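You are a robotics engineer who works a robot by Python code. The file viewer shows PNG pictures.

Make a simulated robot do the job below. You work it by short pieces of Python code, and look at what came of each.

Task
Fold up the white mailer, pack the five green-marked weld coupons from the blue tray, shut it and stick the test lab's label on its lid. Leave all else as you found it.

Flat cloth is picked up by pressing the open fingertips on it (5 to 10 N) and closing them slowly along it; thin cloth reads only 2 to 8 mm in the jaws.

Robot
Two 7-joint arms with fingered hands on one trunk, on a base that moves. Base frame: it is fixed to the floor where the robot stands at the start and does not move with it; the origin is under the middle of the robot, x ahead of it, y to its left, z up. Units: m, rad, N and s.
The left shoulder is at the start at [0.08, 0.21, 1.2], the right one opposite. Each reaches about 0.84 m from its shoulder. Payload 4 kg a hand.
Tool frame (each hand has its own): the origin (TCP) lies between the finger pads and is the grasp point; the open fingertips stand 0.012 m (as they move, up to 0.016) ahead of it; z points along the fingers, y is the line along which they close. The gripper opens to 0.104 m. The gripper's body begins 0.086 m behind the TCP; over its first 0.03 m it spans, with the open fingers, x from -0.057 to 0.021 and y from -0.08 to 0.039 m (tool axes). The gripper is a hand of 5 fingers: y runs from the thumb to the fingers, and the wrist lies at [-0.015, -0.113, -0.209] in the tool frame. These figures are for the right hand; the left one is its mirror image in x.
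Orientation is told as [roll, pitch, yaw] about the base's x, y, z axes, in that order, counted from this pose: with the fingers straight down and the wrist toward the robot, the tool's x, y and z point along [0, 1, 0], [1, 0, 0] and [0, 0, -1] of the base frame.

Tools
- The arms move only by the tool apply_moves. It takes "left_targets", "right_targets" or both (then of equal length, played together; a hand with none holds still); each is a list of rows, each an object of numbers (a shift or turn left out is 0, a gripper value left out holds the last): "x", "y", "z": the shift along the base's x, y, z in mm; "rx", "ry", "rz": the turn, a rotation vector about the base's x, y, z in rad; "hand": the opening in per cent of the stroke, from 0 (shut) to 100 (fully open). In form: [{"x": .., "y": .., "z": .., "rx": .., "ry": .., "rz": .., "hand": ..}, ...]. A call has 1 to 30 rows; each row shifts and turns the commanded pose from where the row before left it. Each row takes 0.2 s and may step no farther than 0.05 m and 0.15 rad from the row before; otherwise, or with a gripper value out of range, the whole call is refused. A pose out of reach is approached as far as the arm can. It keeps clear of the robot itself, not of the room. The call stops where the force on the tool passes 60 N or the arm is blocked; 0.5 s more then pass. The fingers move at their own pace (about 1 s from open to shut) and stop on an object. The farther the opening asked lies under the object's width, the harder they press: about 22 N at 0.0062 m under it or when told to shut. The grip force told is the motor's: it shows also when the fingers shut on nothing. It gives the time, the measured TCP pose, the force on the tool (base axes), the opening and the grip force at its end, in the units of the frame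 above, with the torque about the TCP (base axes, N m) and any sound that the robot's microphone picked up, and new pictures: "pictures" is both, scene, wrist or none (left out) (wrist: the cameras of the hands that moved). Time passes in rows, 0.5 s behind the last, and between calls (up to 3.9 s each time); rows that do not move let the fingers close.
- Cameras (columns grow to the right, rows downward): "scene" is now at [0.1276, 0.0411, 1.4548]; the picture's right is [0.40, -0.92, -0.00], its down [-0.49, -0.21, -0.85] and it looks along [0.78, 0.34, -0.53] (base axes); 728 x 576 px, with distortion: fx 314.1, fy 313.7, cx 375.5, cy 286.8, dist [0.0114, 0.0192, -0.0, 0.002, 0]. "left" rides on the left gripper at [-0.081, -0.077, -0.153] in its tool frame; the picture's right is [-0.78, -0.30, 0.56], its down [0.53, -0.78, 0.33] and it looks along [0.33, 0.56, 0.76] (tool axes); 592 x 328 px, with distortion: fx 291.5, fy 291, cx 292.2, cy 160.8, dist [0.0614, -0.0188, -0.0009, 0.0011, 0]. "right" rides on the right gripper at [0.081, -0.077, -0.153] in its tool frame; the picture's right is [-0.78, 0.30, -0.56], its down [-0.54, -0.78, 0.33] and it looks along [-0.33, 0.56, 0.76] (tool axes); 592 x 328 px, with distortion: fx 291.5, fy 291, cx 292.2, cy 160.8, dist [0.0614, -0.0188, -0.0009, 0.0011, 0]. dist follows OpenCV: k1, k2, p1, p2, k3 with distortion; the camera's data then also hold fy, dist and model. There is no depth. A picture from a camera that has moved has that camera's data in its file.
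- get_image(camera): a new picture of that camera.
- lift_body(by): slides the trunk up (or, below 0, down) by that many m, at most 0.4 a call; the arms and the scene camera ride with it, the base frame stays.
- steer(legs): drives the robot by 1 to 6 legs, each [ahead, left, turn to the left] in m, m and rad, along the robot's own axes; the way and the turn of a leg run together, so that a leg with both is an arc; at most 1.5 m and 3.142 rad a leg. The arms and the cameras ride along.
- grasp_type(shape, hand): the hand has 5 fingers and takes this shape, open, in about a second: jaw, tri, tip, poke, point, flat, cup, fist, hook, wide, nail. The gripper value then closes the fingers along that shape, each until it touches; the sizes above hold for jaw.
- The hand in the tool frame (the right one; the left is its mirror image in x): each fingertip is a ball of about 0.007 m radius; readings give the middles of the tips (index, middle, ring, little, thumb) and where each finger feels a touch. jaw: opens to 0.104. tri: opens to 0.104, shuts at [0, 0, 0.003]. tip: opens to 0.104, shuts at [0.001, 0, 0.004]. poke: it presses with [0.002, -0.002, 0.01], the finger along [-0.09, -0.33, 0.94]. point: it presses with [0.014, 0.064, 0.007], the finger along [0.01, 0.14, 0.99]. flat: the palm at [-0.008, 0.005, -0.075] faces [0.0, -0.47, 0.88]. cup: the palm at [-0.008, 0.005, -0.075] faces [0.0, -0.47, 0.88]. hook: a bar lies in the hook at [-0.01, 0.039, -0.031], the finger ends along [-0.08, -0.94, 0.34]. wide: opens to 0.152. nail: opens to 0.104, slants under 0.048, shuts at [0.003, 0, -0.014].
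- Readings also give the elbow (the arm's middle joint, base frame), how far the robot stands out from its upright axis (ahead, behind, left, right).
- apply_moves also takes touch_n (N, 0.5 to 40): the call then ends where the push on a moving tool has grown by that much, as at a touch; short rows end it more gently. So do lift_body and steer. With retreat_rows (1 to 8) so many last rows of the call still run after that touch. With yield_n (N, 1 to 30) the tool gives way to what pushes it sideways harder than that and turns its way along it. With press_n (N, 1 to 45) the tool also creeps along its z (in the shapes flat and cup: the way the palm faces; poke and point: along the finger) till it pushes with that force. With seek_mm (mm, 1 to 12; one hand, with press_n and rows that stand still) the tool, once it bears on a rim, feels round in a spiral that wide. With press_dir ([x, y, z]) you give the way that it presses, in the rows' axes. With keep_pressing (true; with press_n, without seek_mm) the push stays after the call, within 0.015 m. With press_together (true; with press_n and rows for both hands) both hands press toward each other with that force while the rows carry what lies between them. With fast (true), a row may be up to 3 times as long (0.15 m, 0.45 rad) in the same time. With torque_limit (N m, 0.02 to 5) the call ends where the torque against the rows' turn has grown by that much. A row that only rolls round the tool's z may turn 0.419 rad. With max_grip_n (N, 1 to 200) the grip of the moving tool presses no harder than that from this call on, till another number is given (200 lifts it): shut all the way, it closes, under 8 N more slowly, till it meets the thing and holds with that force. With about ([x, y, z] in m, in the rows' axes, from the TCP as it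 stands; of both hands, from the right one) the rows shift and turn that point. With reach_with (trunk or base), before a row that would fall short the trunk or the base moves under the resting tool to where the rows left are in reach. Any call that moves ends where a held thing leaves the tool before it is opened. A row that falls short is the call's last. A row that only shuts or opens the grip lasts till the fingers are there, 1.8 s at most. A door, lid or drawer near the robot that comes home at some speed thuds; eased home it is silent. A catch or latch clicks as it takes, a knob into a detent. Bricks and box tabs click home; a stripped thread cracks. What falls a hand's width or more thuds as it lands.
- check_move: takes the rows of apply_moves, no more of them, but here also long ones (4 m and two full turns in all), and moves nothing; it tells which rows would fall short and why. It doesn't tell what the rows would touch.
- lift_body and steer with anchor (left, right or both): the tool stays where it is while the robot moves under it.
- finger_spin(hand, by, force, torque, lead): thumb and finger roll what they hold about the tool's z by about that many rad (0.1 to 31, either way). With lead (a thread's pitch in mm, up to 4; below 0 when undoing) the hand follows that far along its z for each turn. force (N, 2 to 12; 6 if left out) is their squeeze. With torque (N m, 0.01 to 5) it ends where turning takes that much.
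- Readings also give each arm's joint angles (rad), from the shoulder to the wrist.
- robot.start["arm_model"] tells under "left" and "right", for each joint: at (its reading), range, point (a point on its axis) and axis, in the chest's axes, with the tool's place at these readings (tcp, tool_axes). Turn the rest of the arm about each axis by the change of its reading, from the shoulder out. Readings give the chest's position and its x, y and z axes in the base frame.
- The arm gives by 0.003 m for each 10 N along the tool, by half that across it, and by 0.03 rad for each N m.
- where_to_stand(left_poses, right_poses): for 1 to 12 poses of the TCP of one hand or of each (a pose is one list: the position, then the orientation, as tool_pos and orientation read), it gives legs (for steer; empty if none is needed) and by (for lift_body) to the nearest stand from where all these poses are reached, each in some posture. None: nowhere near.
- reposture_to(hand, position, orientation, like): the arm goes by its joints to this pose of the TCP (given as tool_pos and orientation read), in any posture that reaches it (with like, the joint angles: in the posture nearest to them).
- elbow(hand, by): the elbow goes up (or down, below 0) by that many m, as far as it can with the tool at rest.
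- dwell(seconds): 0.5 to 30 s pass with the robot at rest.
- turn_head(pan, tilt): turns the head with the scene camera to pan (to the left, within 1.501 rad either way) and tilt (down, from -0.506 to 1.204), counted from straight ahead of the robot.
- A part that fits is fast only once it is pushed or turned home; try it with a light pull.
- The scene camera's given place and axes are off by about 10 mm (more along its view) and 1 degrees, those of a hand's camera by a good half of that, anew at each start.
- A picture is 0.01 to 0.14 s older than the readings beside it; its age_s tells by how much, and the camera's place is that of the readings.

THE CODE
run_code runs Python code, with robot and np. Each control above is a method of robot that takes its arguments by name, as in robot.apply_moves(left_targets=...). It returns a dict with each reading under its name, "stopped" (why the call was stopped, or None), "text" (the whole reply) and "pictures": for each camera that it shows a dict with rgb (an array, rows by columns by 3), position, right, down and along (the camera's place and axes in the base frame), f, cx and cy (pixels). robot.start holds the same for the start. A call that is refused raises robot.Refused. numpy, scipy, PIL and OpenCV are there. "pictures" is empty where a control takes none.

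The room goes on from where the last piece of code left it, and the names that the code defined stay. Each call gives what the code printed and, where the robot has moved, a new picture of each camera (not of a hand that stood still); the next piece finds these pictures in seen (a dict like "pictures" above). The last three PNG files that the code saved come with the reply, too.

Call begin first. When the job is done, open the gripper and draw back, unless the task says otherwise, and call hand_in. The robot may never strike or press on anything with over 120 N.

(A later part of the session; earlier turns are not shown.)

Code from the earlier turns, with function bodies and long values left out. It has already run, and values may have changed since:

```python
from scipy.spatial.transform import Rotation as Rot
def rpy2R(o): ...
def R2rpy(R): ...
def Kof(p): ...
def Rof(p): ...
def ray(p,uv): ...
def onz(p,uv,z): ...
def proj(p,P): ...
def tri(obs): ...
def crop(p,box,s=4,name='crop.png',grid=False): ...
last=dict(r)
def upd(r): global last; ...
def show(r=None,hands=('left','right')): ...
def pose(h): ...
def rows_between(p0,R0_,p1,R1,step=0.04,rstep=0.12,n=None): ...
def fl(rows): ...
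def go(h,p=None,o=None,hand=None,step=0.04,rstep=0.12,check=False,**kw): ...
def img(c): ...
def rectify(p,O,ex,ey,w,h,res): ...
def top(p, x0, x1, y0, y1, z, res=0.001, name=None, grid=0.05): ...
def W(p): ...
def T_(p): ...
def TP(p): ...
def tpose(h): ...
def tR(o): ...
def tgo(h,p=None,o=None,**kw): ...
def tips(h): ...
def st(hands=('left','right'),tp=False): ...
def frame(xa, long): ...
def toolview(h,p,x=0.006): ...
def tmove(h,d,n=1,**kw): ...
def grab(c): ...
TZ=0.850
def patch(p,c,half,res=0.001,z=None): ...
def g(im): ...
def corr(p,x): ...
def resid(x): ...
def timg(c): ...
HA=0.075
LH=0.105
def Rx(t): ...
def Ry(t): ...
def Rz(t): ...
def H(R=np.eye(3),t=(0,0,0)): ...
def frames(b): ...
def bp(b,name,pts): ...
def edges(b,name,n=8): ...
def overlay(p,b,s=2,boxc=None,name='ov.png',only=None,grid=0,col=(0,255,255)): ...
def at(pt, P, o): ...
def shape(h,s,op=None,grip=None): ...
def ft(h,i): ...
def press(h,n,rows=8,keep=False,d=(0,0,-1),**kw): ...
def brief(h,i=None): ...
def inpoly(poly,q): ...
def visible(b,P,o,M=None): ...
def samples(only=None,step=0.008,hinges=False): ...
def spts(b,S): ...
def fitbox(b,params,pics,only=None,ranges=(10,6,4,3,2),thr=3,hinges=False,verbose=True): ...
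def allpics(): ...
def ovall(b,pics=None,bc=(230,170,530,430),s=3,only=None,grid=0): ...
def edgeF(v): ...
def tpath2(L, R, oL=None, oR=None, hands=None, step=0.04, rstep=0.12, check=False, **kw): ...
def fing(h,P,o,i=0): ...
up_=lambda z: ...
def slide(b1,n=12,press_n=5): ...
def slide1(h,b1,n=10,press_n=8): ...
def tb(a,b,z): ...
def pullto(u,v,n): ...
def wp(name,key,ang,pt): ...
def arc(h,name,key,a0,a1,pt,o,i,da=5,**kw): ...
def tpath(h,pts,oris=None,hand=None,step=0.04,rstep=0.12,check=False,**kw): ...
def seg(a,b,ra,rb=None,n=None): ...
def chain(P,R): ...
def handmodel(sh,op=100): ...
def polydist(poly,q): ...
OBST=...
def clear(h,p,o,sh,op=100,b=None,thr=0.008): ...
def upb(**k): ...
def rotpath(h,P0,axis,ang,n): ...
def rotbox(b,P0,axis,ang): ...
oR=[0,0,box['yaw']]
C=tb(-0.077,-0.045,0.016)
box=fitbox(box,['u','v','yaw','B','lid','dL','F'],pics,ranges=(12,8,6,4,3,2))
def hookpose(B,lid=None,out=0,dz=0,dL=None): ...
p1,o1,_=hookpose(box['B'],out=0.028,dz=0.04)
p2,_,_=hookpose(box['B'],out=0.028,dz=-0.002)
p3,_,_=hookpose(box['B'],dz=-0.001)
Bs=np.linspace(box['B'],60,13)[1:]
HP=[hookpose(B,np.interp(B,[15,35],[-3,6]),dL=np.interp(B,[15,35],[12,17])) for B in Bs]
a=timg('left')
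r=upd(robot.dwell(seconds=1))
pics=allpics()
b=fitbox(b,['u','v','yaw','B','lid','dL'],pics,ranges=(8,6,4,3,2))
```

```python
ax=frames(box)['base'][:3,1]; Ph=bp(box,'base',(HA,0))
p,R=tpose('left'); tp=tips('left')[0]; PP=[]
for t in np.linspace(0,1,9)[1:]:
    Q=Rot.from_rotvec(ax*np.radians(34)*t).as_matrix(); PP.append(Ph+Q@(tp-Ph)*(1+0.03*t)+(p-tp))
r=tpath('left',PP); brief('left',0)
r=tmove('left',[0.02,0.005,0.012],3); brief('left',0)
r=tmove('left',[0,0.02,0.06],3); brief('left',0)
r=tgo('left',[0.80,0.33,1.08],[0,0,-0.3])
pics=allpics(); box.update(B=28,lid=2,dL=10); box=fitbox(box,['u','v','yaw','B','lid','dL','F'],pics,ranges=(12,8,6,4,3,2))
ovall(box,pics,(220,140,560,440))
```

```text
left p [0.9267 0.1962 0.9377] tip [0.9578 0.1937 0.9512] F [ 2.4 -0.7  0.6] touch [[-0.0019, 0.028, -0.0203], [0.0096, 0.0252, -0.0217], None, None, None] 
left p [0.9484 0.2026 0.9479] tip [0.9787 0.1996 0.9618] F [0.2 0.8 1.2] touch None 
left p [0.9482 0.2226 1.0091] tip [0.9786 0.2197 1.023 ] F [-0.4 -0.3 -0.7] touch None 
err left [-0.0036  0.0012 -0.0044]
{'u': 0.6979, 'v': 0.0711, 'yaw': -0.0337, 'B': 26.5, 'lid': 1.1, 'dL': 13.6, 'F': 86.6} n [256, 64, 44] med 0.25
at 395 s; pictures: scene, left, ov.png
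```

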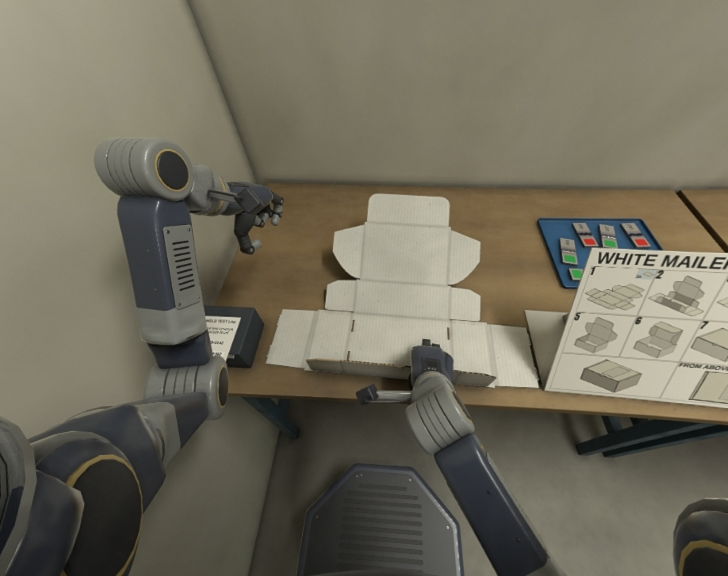

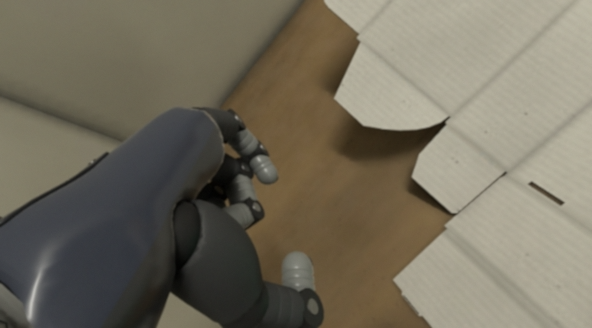

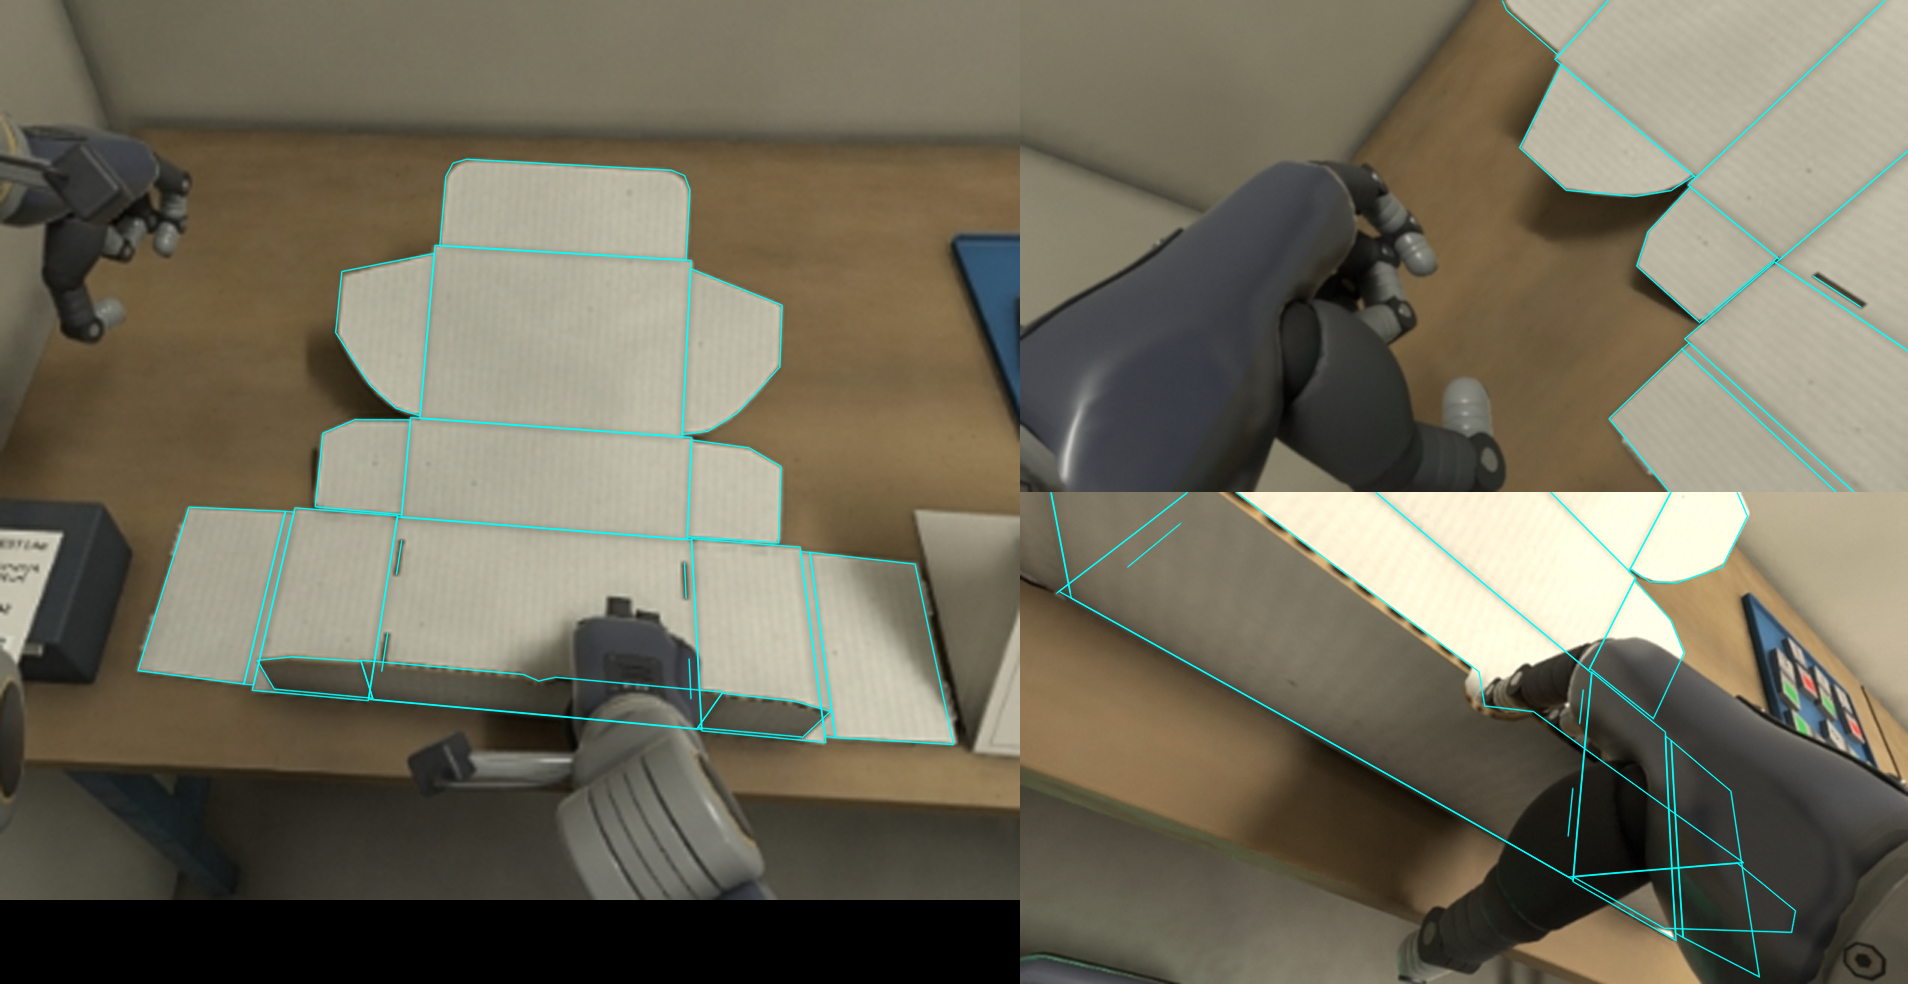

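```python
def lidgrip(B,lid,s=0.055,t=0.012,tilt=0.35,out=0,dL=None,side=1,lean=0):
    b=upb(B=B,lid=lid); 
    if dL is not None: b['dL']=dL
    M=frames(b)['lid']; S_,T2,N=M[:3,0],M[:3,1]*side,M[:3,2]
    z=-T2*np.cos(tilt)-S_*np.sin(tilt); y=-N
    z,y=z*np.cos(lean)+y*np.sin(lean),y*np.cos(lean)-z*np.sin(lean)
    R=np.c_[np.cross(y,z),y,z]
    p=M[:3,3]+S_*s+T2*(LH+t)+N*t*0.2-z*out
    return p,R,b
for B,l in ((26.5,1),(50,0),(80,0),(100,-5),(120,-12)):
    p,R,b=lidgrip(B,l,lean=0.1); print(B,p,np.round(R2rpy(R),2),'wrist',p+R@[0.015,-0.113,-0.209],clear('left',p,R,'jaw',30,b,thr=0.01))
p0,R0g,_=lidgrip(26.5,1,out=0.09,lean=0.1)
seq=[(p0+up_(0.04),R0g),(p0,R0g)]+[lidgrip(B,l,lean=0.1)[:2] for B,l in ((26.5,1),(50,0),(80,0),(100,-5),(120,-12))]
print(p0+R0g@[0.015,-0.113,-0.209])
print(tpath('left',[x[0] for x in seq],[x[1] for x in seq],check=True,step=0.3,rstep=2)[:900])
```

```text
26.5 [0.8969 0.1815 0.9157] [-1.05  1.05  0.16] wrist [0.8891 0.3717 1.0585] []
50 [0.8624 0.1826 0.9577] [-1.15  0.66  0.09] wrist [0.801  0.3747 1.0843] []
80 [0.7981 0.1848 0.9864] [-1.21  0.14  0.06] wrist [0.6825 0.3787 1.062 ] []
100 [0.7556 0.1862 0.9864] [-1.23 -0.12  0.06] wrist [0.6246 0.3807 1.0279] []
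120 [0.7171 0.1875 0.9737] [-1.25 -0.35  0.07] wrist [0.5803 0.3822 0.9833] [('wrist', 'disp', -13)]
[0.915  0.455  1.0807]
left hand would fall short: row 2 (row 2: joint 4 at its end (1 is at the shoulder); short by 0.03 m and 0.0 rad; another posture of the arm reaches the last pose; with reach_with the robot looks for a place from which the rows are in reach)
left fingertips at the last pose, as now bent (base frame): [[0.768, 0.086, 0.993], [0.739, 0.123, 0.982], [0.742, 0.136, 0.969], [0.744, 0.145, 0.96], [0.711, 0.091, 0.972]]
at 395 s; pictures: scene
```

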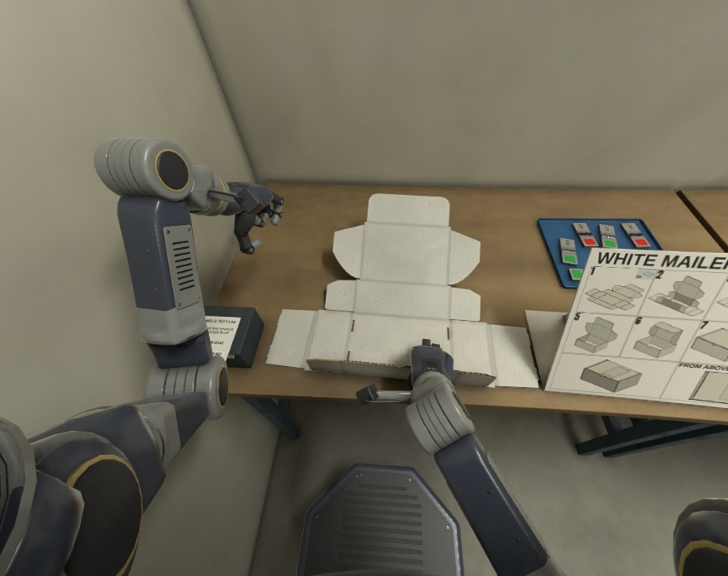

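```python
S=timg('scene'); crop(S,(170,280,290,390),7,'a.png',grid=10)
kw=dict(tilt=0.2,lean=0.22,s=0.055)
p0,R0g,_=lidgrip(26.5,1,out=0.075,**kw)
seq=[(p0+up_(0.04),R0g),(p0,R0g)]+[lidgrip(B,l,**kw)[:2] for B,l in ((26.5,1),(50,0),(70,0),(90,-3))]
for (p,R),B in zip(seq,(26.5,26.5,26.5,50,70,90)): print(p,'wrist',p+R@[0.015,-0.113,-0.209],clear('left',p,R,'jaw',35,upb(B=B,lid=0),thr=0.01))
print(tpath('left',[x[0] for x in seq],[x[1] for x in seq],check=True,step=0.3,rstep=2)[:400])
```

```text
[0.9047 0.253  0.9769] wrist [0.8573 0.4334 1.1248] [('index', 'dL', 9)]
[0.9047 0.253  0.9369] wrist [0.8573 0.4334 1.0848] []
[0.8969 0.1815 0.9157] wrist [0.8496 0.3619 1.0636] []
[0.8624 0.1826 0.9577] wrist [0.7625 0.3648 1.074 ] []
[0.8211 0.184  0.9806] wrist [0.6879 0.3673 1.0536] []
[0.7773 0.1855 0.9881] wrist [0.6289 0.3693 1.0171] []
every row is in reach
left fingertips at the last pose, as now bent (base frame): [[0.83, 0.079, 0.995], [0.795, 0.112, 0.993], [0.792, 0.123, 0.979], [0.789, 0.131, 0.969], [0.769, 0.077, 0.996]]
at 395 s; pictures: scene, a.png
```

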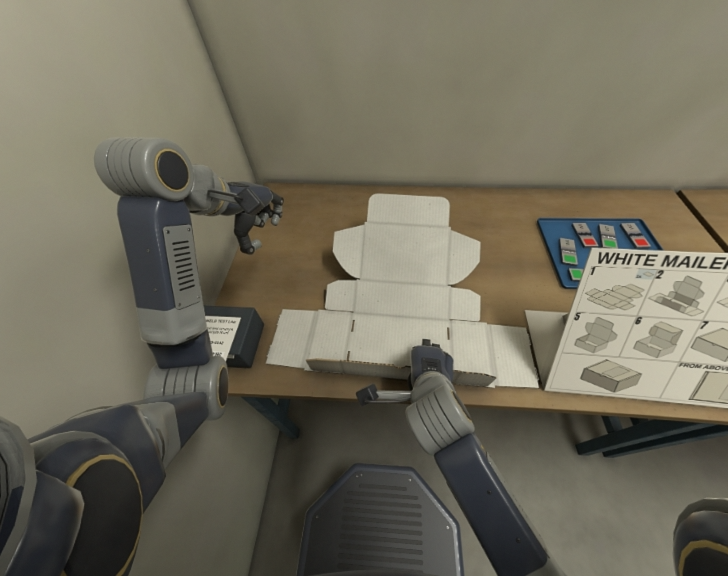

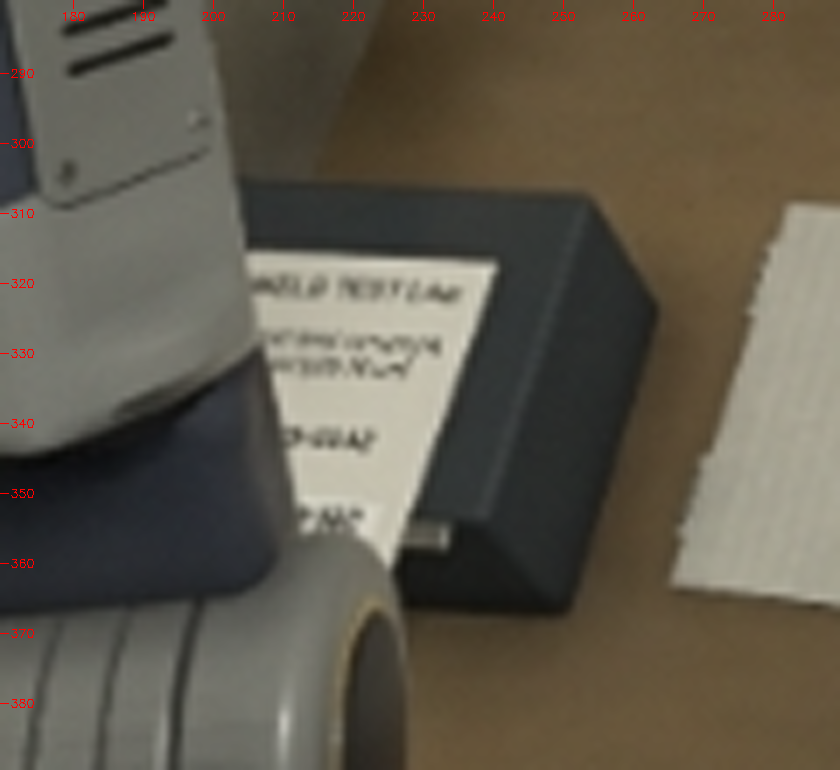

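```python
Db=onz(S,[(263.3,324),(251,367)],TZ); print(Db)
for z in (0.91,0.92,0.93,0.94): print(z,onz(S,[(253.5,307.5),(239.3,354)],z).ravel())
shape('left','jaw',45)
r=tpath('left',[seq[0][0]+[-0.02,0.0,0.06],seq[0][0]],[seq[0][1]]*2); st(('left',))
r=tpath('left',[seq[1][0],seq[2][0]],[seq[0][1]]*2,step=0.015); st(('left',),True)
```

```text
[[0.7334 0.3882 0.85  ]
 [0.6289 0.3865 0.85  ]]
0.91 [0.7411 0.3942 0.91   0.6322 0.3912 0.91  ]
0.92 [0.7351 0.3892 0.92   0.6281 0.3863 0.92  ]
0.93 [0.7292 0.3842 0.93   0.624  0.3814 0.93  ]
0.94 [0.7232 0.3793 0.94   0.6199 0.3765 0.94  ]
t 401.9 stopped None
left jaw p [0.9105 0.2549 0.9811] o [-1.018  1.     0.365] F [-0.9 -0.6 -0.1] w 0.0462 g 0.0 q [0.188, 0.904, 0.199, 0.777, 0.593, -1.646, 0.895] elb [0.582 0.338 1.08 ]
   right_still pressing with : 20
   right_touch : [None, [-0.0089, 0.0609, 0.011], None, None, None]
   left joints allow a turn about the tool's z of : [1.571, -0.524]
t 404.1 stopped None
left jaw p [0.8958 0.1796 0.913 ] o [-1.011  1.008  0.381] F [-0.3  0.3 -0.5] w 0.0462 g 0.0 q [0.038, 0.75, 0.202, 0.813, 0.602, -1.463, 0.934] elb [0.553 0.306 1.046]
[[0.916  0.1807 0.8887]
 [0.9012 0.1838 0.8815]
 [0.888  0.192  0.8749]
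 [0.8766 0.2081 0.8695]
 [0.88   0.1704 0.9391]]
   right_still pressing with : 20
   right_touch : [None, [-0.009, 0.0622, 0.0105], None, None, None]
   left joints allow a turn about the tool's z of : [1.396, -0.698]
at 404 s; pictures: scene, left
```

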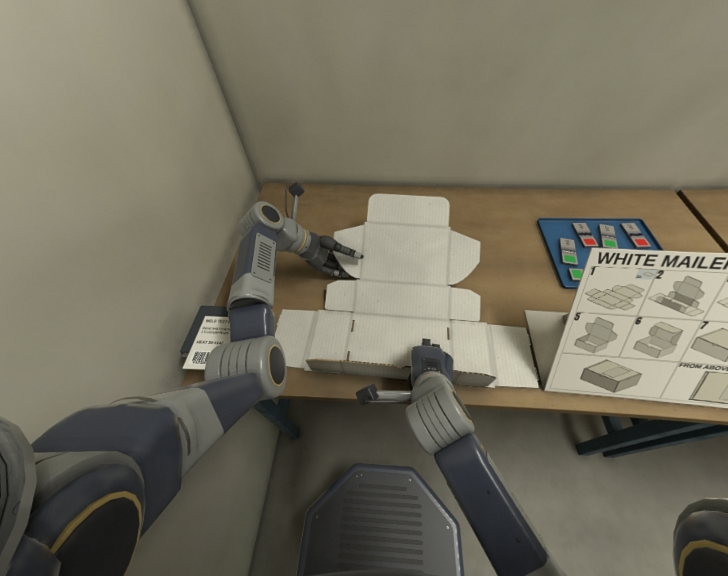

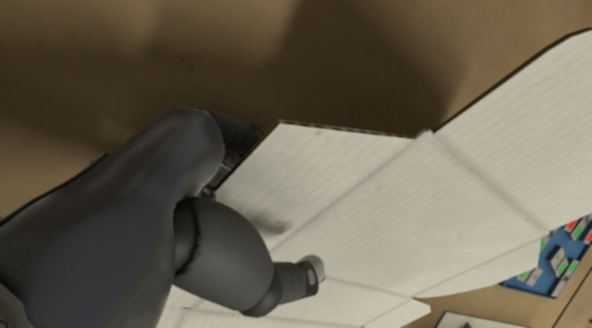

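```python
OBST['disp']=([0.59,0.386,0.85],[0.735,0.50,0.922])
r=upd(robot.apply_moves(left_targets=[{'hand':0}],max_grip_n=14)); brief('left',4)
Bs=np.linspace(26.5,90,14)[1:]
HP=[lidgrip(B,np.interp(B,[26.5,90],[1,-4]),**kw) for B in Bs]
for a_,b_ in ((0,4),(4,8),(8,13)):
    r=tpath('left',[x[0] for x in HP[a_:b_]],[x[1] for x in HP[a_:b_]]); brief('left',4); print(T_(r['left_elbow']))
pics=allpics(); b=upb(B=85,lid=2); b=fitbox(b,['u','v','yaw','B','lid','dL'],pics,ranges=(12,8,6,4,3,2))
ovall(b,pics,(220,140,560,440))
```

```text
left p [0.8955 0.1793 0.9128] tip [0.8916 0.1767 0.9188] F [ 0.7 -1.3  0.2] touch [[-0.007, 0.0013, 0.0035], [0.011, 0.0, 0.0027], [0.0286, -0.0005, 0.0004], [0.0427, -0.0013, -0.012], [0.0, -0.0015, 0.0017]] 
left p [0.8686 0.183  0.9532] tip [0.863  0.1804 0.9577] F [-2.9 -1.8 -5.8] touch [[-0.007, 0.0004, 0.0033], [0.0109, 0.0008, 0.0038], [0.0284, -0.0006, 0.0012], [0.0417, 0.0003, -0.0128], [-0.0003, -0.0017, 0.0017]] 
[0.4928 0.2941 1.0105]
left p [0.8365 0.1836 0.9764] tip [0.8299 0.1807 0.9777] F [-0.3 -1.  -6.2] touch [[-0.0069, 0.0004, 0.0046], [0.0109, 0.0017, 0.0038], [0.0278, 0.0004, 0.0007], [0.0421, -0.001, -0.0121], [0.0006, -0.0017, 0.0016]] 
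[0.427  0.2915 0.9878]
left p [0.7759 0.1891 0.9883] tip [0.77   0.1862 0.9872] F [ 3.   1.9 -3.6] touch [[-0.0069, 0.0014, 0.0038], [0.0114, 0.0005, 0.0031], [0.0275, 0.0001, 0.0002], [0.0415, -0.0012, -0.011], [0.0005, -0.0025, 0.0021]] 
[0.3399 0.2951 0.9805]
{'u': 0.6987, 'v': 0.0739, 'yaw': -0.0109, 'B': 88.9, 'lid': 0.3, 'dL': 16.3} n [255, 60, 31] med 0.42
at 411 s; pictures: scene, left, ov.png
```

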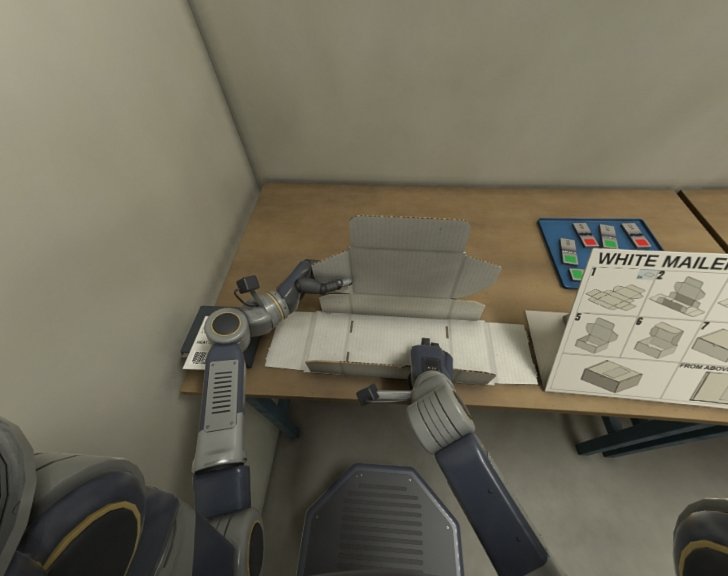

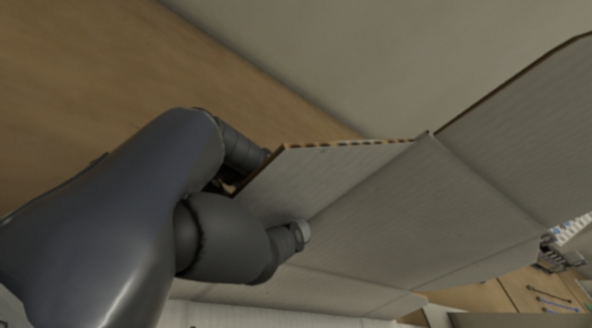

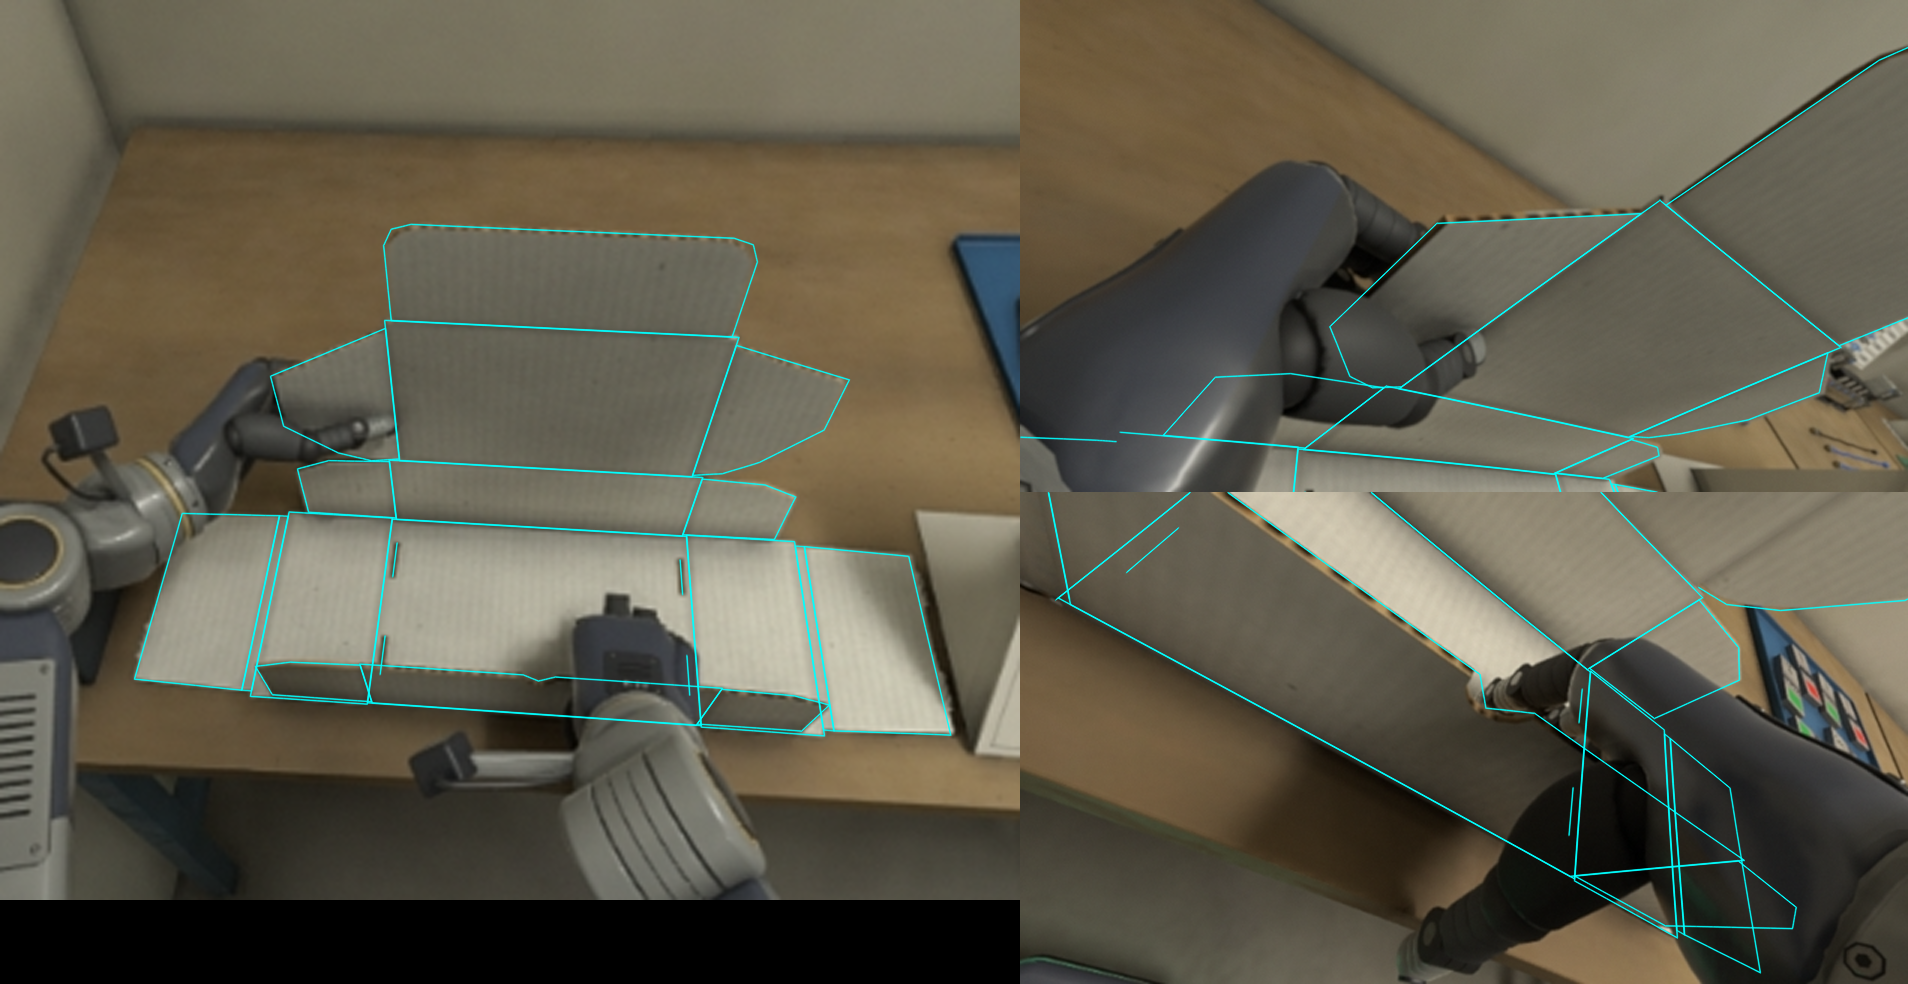

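```python
box.update(u=b['u'],v=b['v'],yaw=b['yaw'])
HP=[lidgrip(B,-2,**dict(kw,s=0.053)) for B in (84,78,72,66)]
r=tpath('left',[x[0] for x in HP],[x[1] for x in HP]); brief('left',4)
r=upd(robot.apply_moves(left_targets=[{'hand':25}]))
pics=allpics(); box.update(B=62,lid=0); box=fitbox(box,['u','v','yaw','B','lid','dL'],pics,ranges=(12,8,6,4,3,2))
kw2=dict(tilt=0.6,lean=0.08,s=0.052,t=0.012)
seq=[lidgrip(B,l,**kw2) for B,l in ((box['B'],box['lid']),(90,-6),(105,-14),(120,-20))]
for p,R,b in seq: print(p,'wrist',p+R@[0.015,-0.113,-0.209],clear('left',p,R,'jaw',25,b,thr=0.012))
print(clear('right',*tpose('right'),'jaw',100,upb(B=122,lid=0),thr=0.02))
print(tpath('left',[x[0] for x in seq],[x[1] for x in seq],check=True,step=0.3,rstep=2)[:400])
```

```text
left p [0.8299 0.1871 0.9745] tip [0.824  0.1841 0.9758] F [ 0.7  2.  -0.6] touch [[-0.0073, 0.0007, 0.0038], [0.0113, 0.0014, 0.0029], [0.0275, -0.0008, 0.0011], [0.042, -0.0009, -0.0127], [0.0002, -0.0019, 0.0022]] 
{'u': 0.699, 'v': 0.0743, 'yaw': -0.0109, 'B': 61.9, 'lid': -0.1, 'dL': 14.1} n [252, 63, 40] med 0.31
[0.8359 0.1898 0.9704] wrist [0.7711 0.3635 1.1198] [('palm', 'dL', 2), ('index', 'lid', 10), ('index', 'dL', 10), ('thumb', 'dL', 8)]
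[0.7783 0.1904 0.985 ] wrist [0.662  0.3647 1.0981] [('palm', 'dL', 2), ('index', 'lid', 10), ('index', 'dL', 10), ('thumb', 'dL', 8)]
[0.751  0.1907 0.9822] wrist [0.6218 0.3651 1.0801] [('palm', 'dL', 2), ('index', 'lid', 10), ('index', 'dL', 10), ('thumb', 'dL', 8)]
[0.7233 0.191  0.9729] wrist [0.5805 0.3656 1.0491] [('palm', 'dL', 2), ('index', 'lid', 10), ('index', 'dL', 10), ('thumb', 'dL', 8)]
[('palm', 'F', 6), ('index', 'base', -1), ('index', 'F', 20), ('index', 'table', 3), ('middle', 'base', -1), ('middle', 'F', 19), ('middle', 'table', 3), ('ring', 'base', 4), ('ring', 'F', 18), ('ring', 'table', 7), ('little', 'F', 17), ('thumb', 'table', 5)]
every row is in reach
left fingertips at the last pose, as now bent (base frame): [[0.762, 0.07, 0.981], [0.766, 0.08, 0.967], [0.771, 0.091, 0.956], [0.776, 0.109, 0.951], [0.724, 0.078, 0.967]]
at 415 s; pictures: scene, left
```

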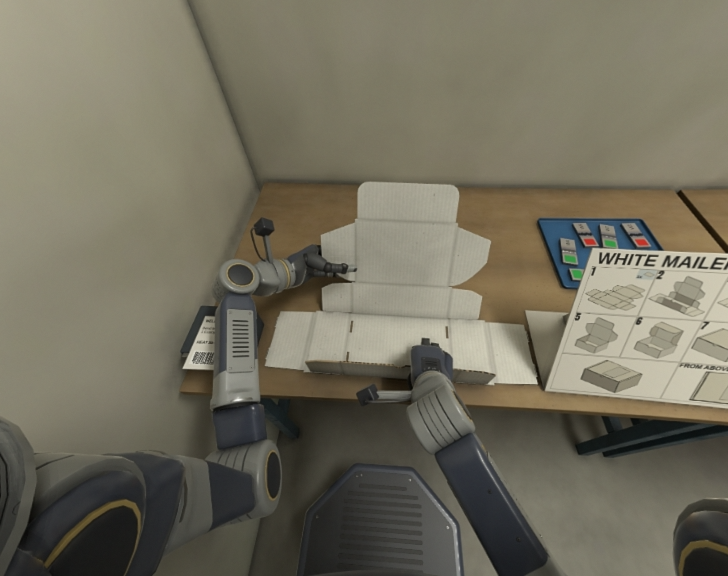

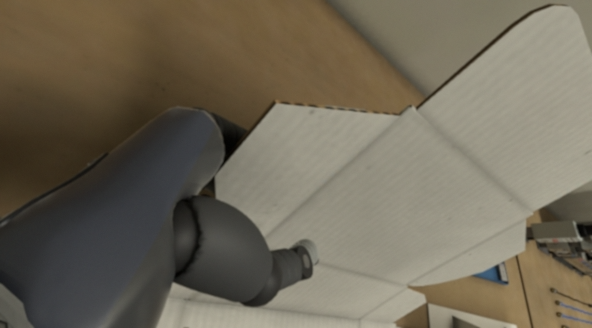

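```python
kw2=dict(tilt=0.52,lean=0.10,s=0.052,t=0.015)
p,R,_=lidgrip(box['B'],box['lid'],**kw2)
r=tpath('left',[p],[R],rstep=0.08)
r=upd(robot.apply_moves(left_targets=[{'hand':0}],max_grip_n=14)); brief('left',4)
Bs=np.linspace(62,118,15)[1:]
def lg2(B): return lidgrip(B,np.interp(B,[62,90,120],[0,-6,-20]),**dict(kw2,s=0.052-0.002*min(1,(B-62)/20)))
HP=[lg2(B) for B in Bs]
for a_,b_ in ((0,7),(7,11),(11,14)):
    r=tpath('left',[x[0] for x in HP[a_:b_]],[x[1] for x in HP[a_:b_]]); brief('left',4); print(T_(r['left_elbow']))
pics=allpics(); b=upb(B=115,lid=-12); b=fitbox(b,['u','v','yaw','B','lid','dL'],pics,ranges=(12,8,6,4,3,2))
ovall(b,pics,(220,140,560,440))
```

```text
left p [0.8342 0.1924 0.9714] tip [0.834  0.1913 0.9712] F [-0.5 -3.1 -0.2] touch [[-0.0062, 0.0092, 0.0033], [0.0094, 0.0066, 0.0043], [0.0268, 0.0045, -0.0004], None, [0.0, 0.0046, 0.0008]] 
left p [0.779  0.1932 0.9856] tip [0.7788 0.1921 0.9853] F [ 1.8 -3.2  0.8] touch [[-0.0065, 0.0087, 0.0053], [0.0109, 0.0075, 0.0038], [0.0271, 0.0048, 0.0008], None, [-0.0001, 0.0049, 0.0002]] 
[0.3831 0.2964 0.9795]
left p [0.7477 0.1942 0.9835] tip [0.7466 0.1919 0.9832] F [ 0.8 -3.4  7.5] touch [[-0.005, 0.0076, 0.0043], [0.0102, 0.0081, 0.0037], [0.0265, 0.0061, 0.0019], None, [-0.0017, 0.0038, 0.0001]] 
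[0.3341 0.2933 0.9824]
left p [0.7261 0.1953 0.9746] tip [0.725  0.192  0.9756] F [-0.5 -2.1 11.6] touch [[-0.0059, 0.008, 0.0038], [0.0105, 0.0077, 0.0055], [0.0268, 0.0076, 0.0019], None, [-0.0016, 0.0042, -0.0006]] 
[0.2992 0.2941 0.9857]
{'u': 0.6999, 'v': 0.0735, 'yaw': -0.0113, 'B': 105.8, 'lid': 3.7, 'dL': 19.1} n [209, 51, 30] med 0.45
at 423 s; pictures: scene, left, ov.png
```

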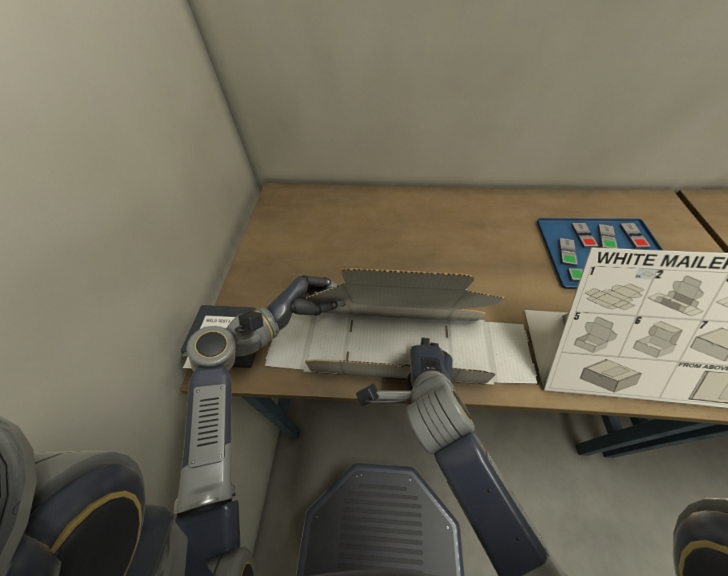

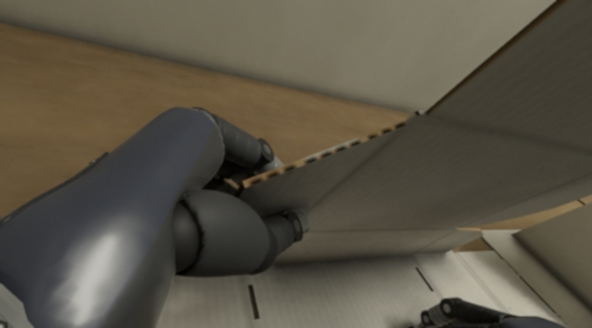

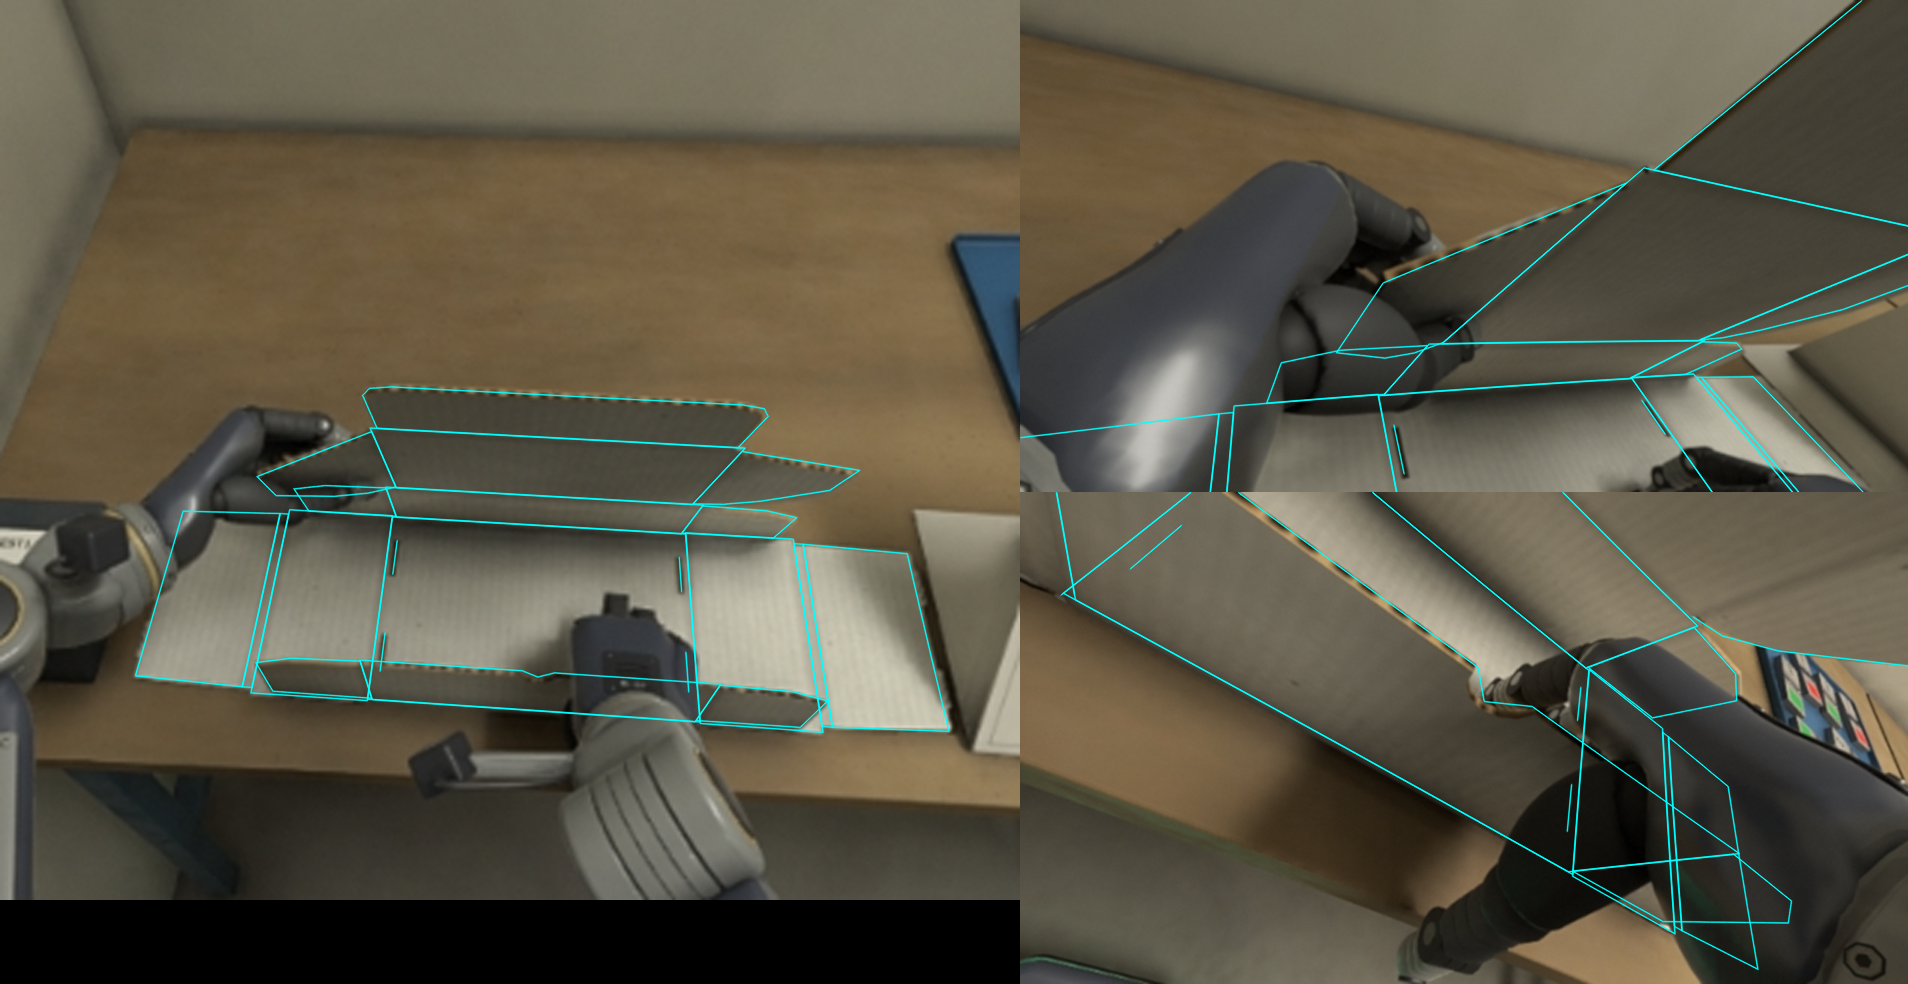

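```python
box.update(u=b['u'],v=b['v'],yaw=b['yaw'])
ax=frames(box)['base'][:3,1]; Ph=bp(box,'base',(HA,0))
def swing(h,Ph,ax,deg,dr=0,rotfrac=1,n=5,pt=None):
    p,R=tpose(h); tp=p if pt is None else pt; PP=[];OO=[]
    rad=(tp-Ph)-ax*((tp-Ph)@ax); e=rad/np.linalg.norm(rad)
    for t in np.linspace(0,1,n+1)[1:]:
        Q=Rot.from_rotvec(ax*np.radians(deg)*t).as_matrix(); Q2=Rot.from_rotvec(ax*np.radians(deg)*t*rotfrac).as_matrix()
        PP.append(Ph+Q@(tp-Ph+e*dr*min(1,2*t))+Q2@(p-tp));OO.append(Q2@R)
    return PP,OO
PP,OO=swing('left',Ph,ax,-11,dr=0.004,rotfrac=0.6,n=6)
print(clear('left',PP[-1],OO[-1],'jaw',0,upb(B=118,lid=2),thr=0.012))
r=tpath('left',PP,OO); brief('left',4)
pics=allpics(); b=upb(B=117,lid=2,dL=19); b=fitbox(b,['u','v','yaw','B','lid','dL'],pics,ranges=(12,8,6,4,3,2))
ovall(b,pics,(220,140,560,440))
```

```text
[('palm', 'dL', 12), ('index', 'lid', 2), ('index', 'dL', -8), ('middle', 'lid', 12), ('middle', 'dL', -7), ('ring', 'dL', -7), ('little', 'dL', 0), ('thumb', 'dL', 5)]
left p [0.7009 0.1956 0.964 ] tip [0.7006 0.1948 0.9632] F [-0.3  1.1  7.2] touch [[-0.0057, 0.0078, 0.0042], [0.0109, 0.0081, 0.0047], [0.0278, 0.0074, 0.0028], None, [0.0005, 0.0037, -0.0001]] 
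{'u': 0.6997, 'v': 0.0749, 'yaw': -0.0113, 'B': 122.4, 'lid': -5.4, 'dL': 15.6} n [207, 61, 22] med 0.37
at 424 s; pictures: scene, left, ov.png
```

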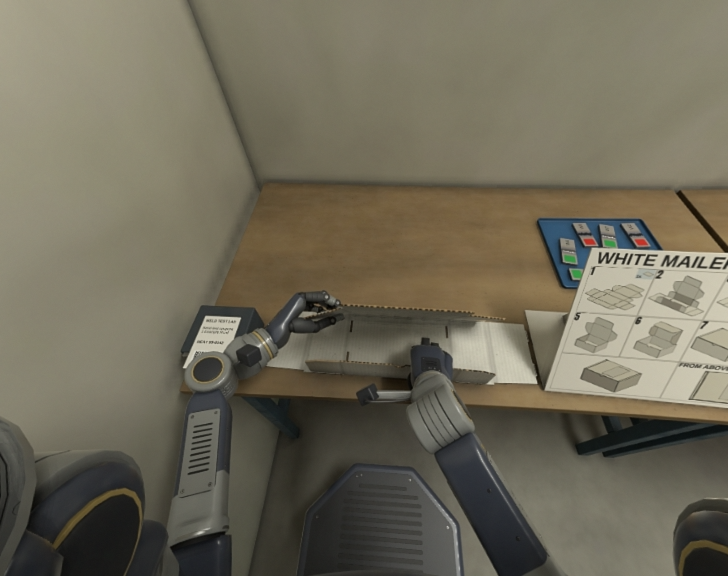

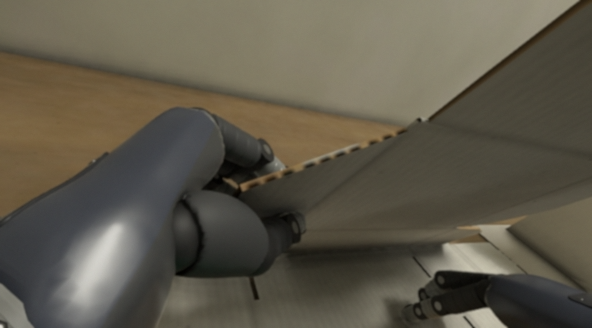

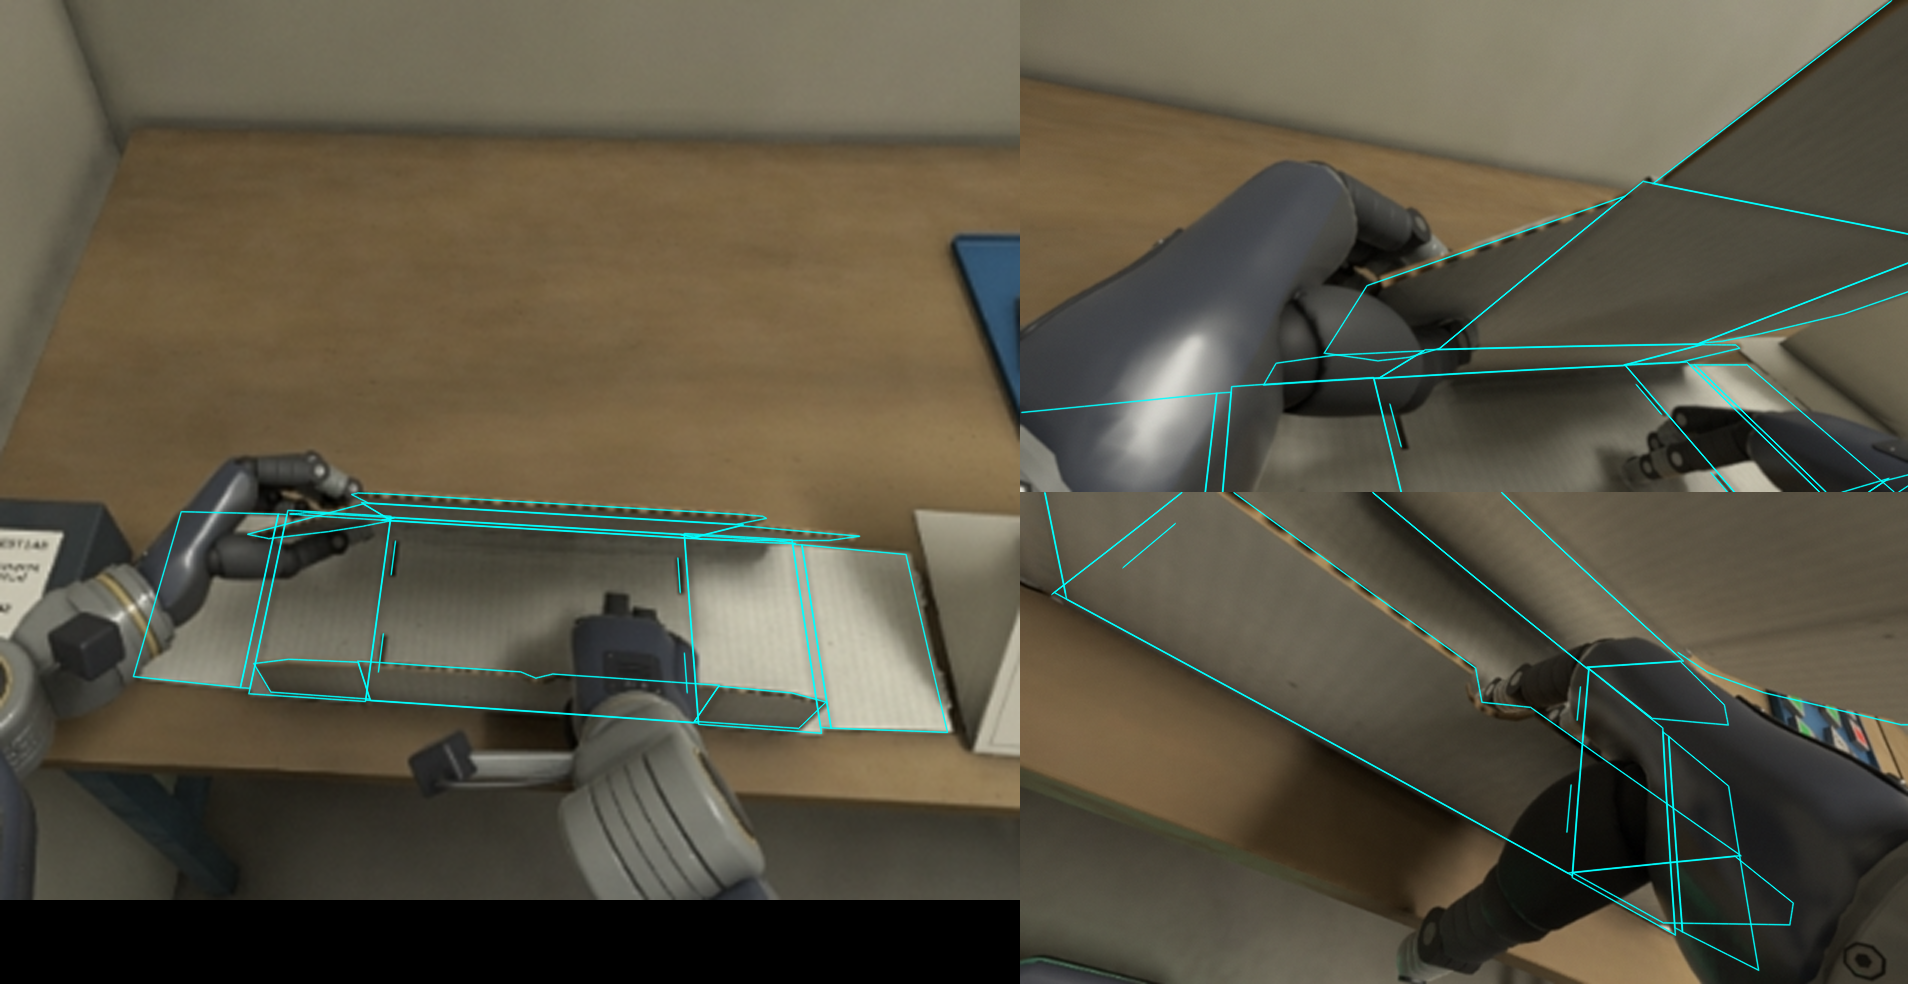

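```python
PP,OO=swing('left',Ph,ax,27,dr=0.001,rotfrac=0.7,n=8)
r=tpath('left',PP,OO); brief('left',4)
r=upd(robot.apply_moves(left_targets=[{'hand':30}]))
pics=allpics(); box.update(B=91,lid=-1,dL=14); box=fitbox(box,['u','v','yaw','B','lid','dL','F'],pics,ranges=(12,8,6,4,3,2))
ovall(box,pics,(220,140,560,440))
```

```text
left p [0.7619 0.1944 0.9832] tip [0.7609 0.1925 0.9837] F [ 0.2 -1.3  3.1] touch [[-0.0074, 0.0082, 0.0035], [0.0096, 0.0077, 0.0045], [0.0273, 0.0045, 0.0017], None, [-0.0005, 0.0039, 0.0008]] 
{'u': 0.6985, 'v': 0.0744, 'yaw': -0.0114, 'B': 87.6, 'lid': 2.4, 'dL': 12.2, 'F': 88.2} n [258, 69, 33] med 0.48
at 429 s; pictures: scene, left, ov.png
```

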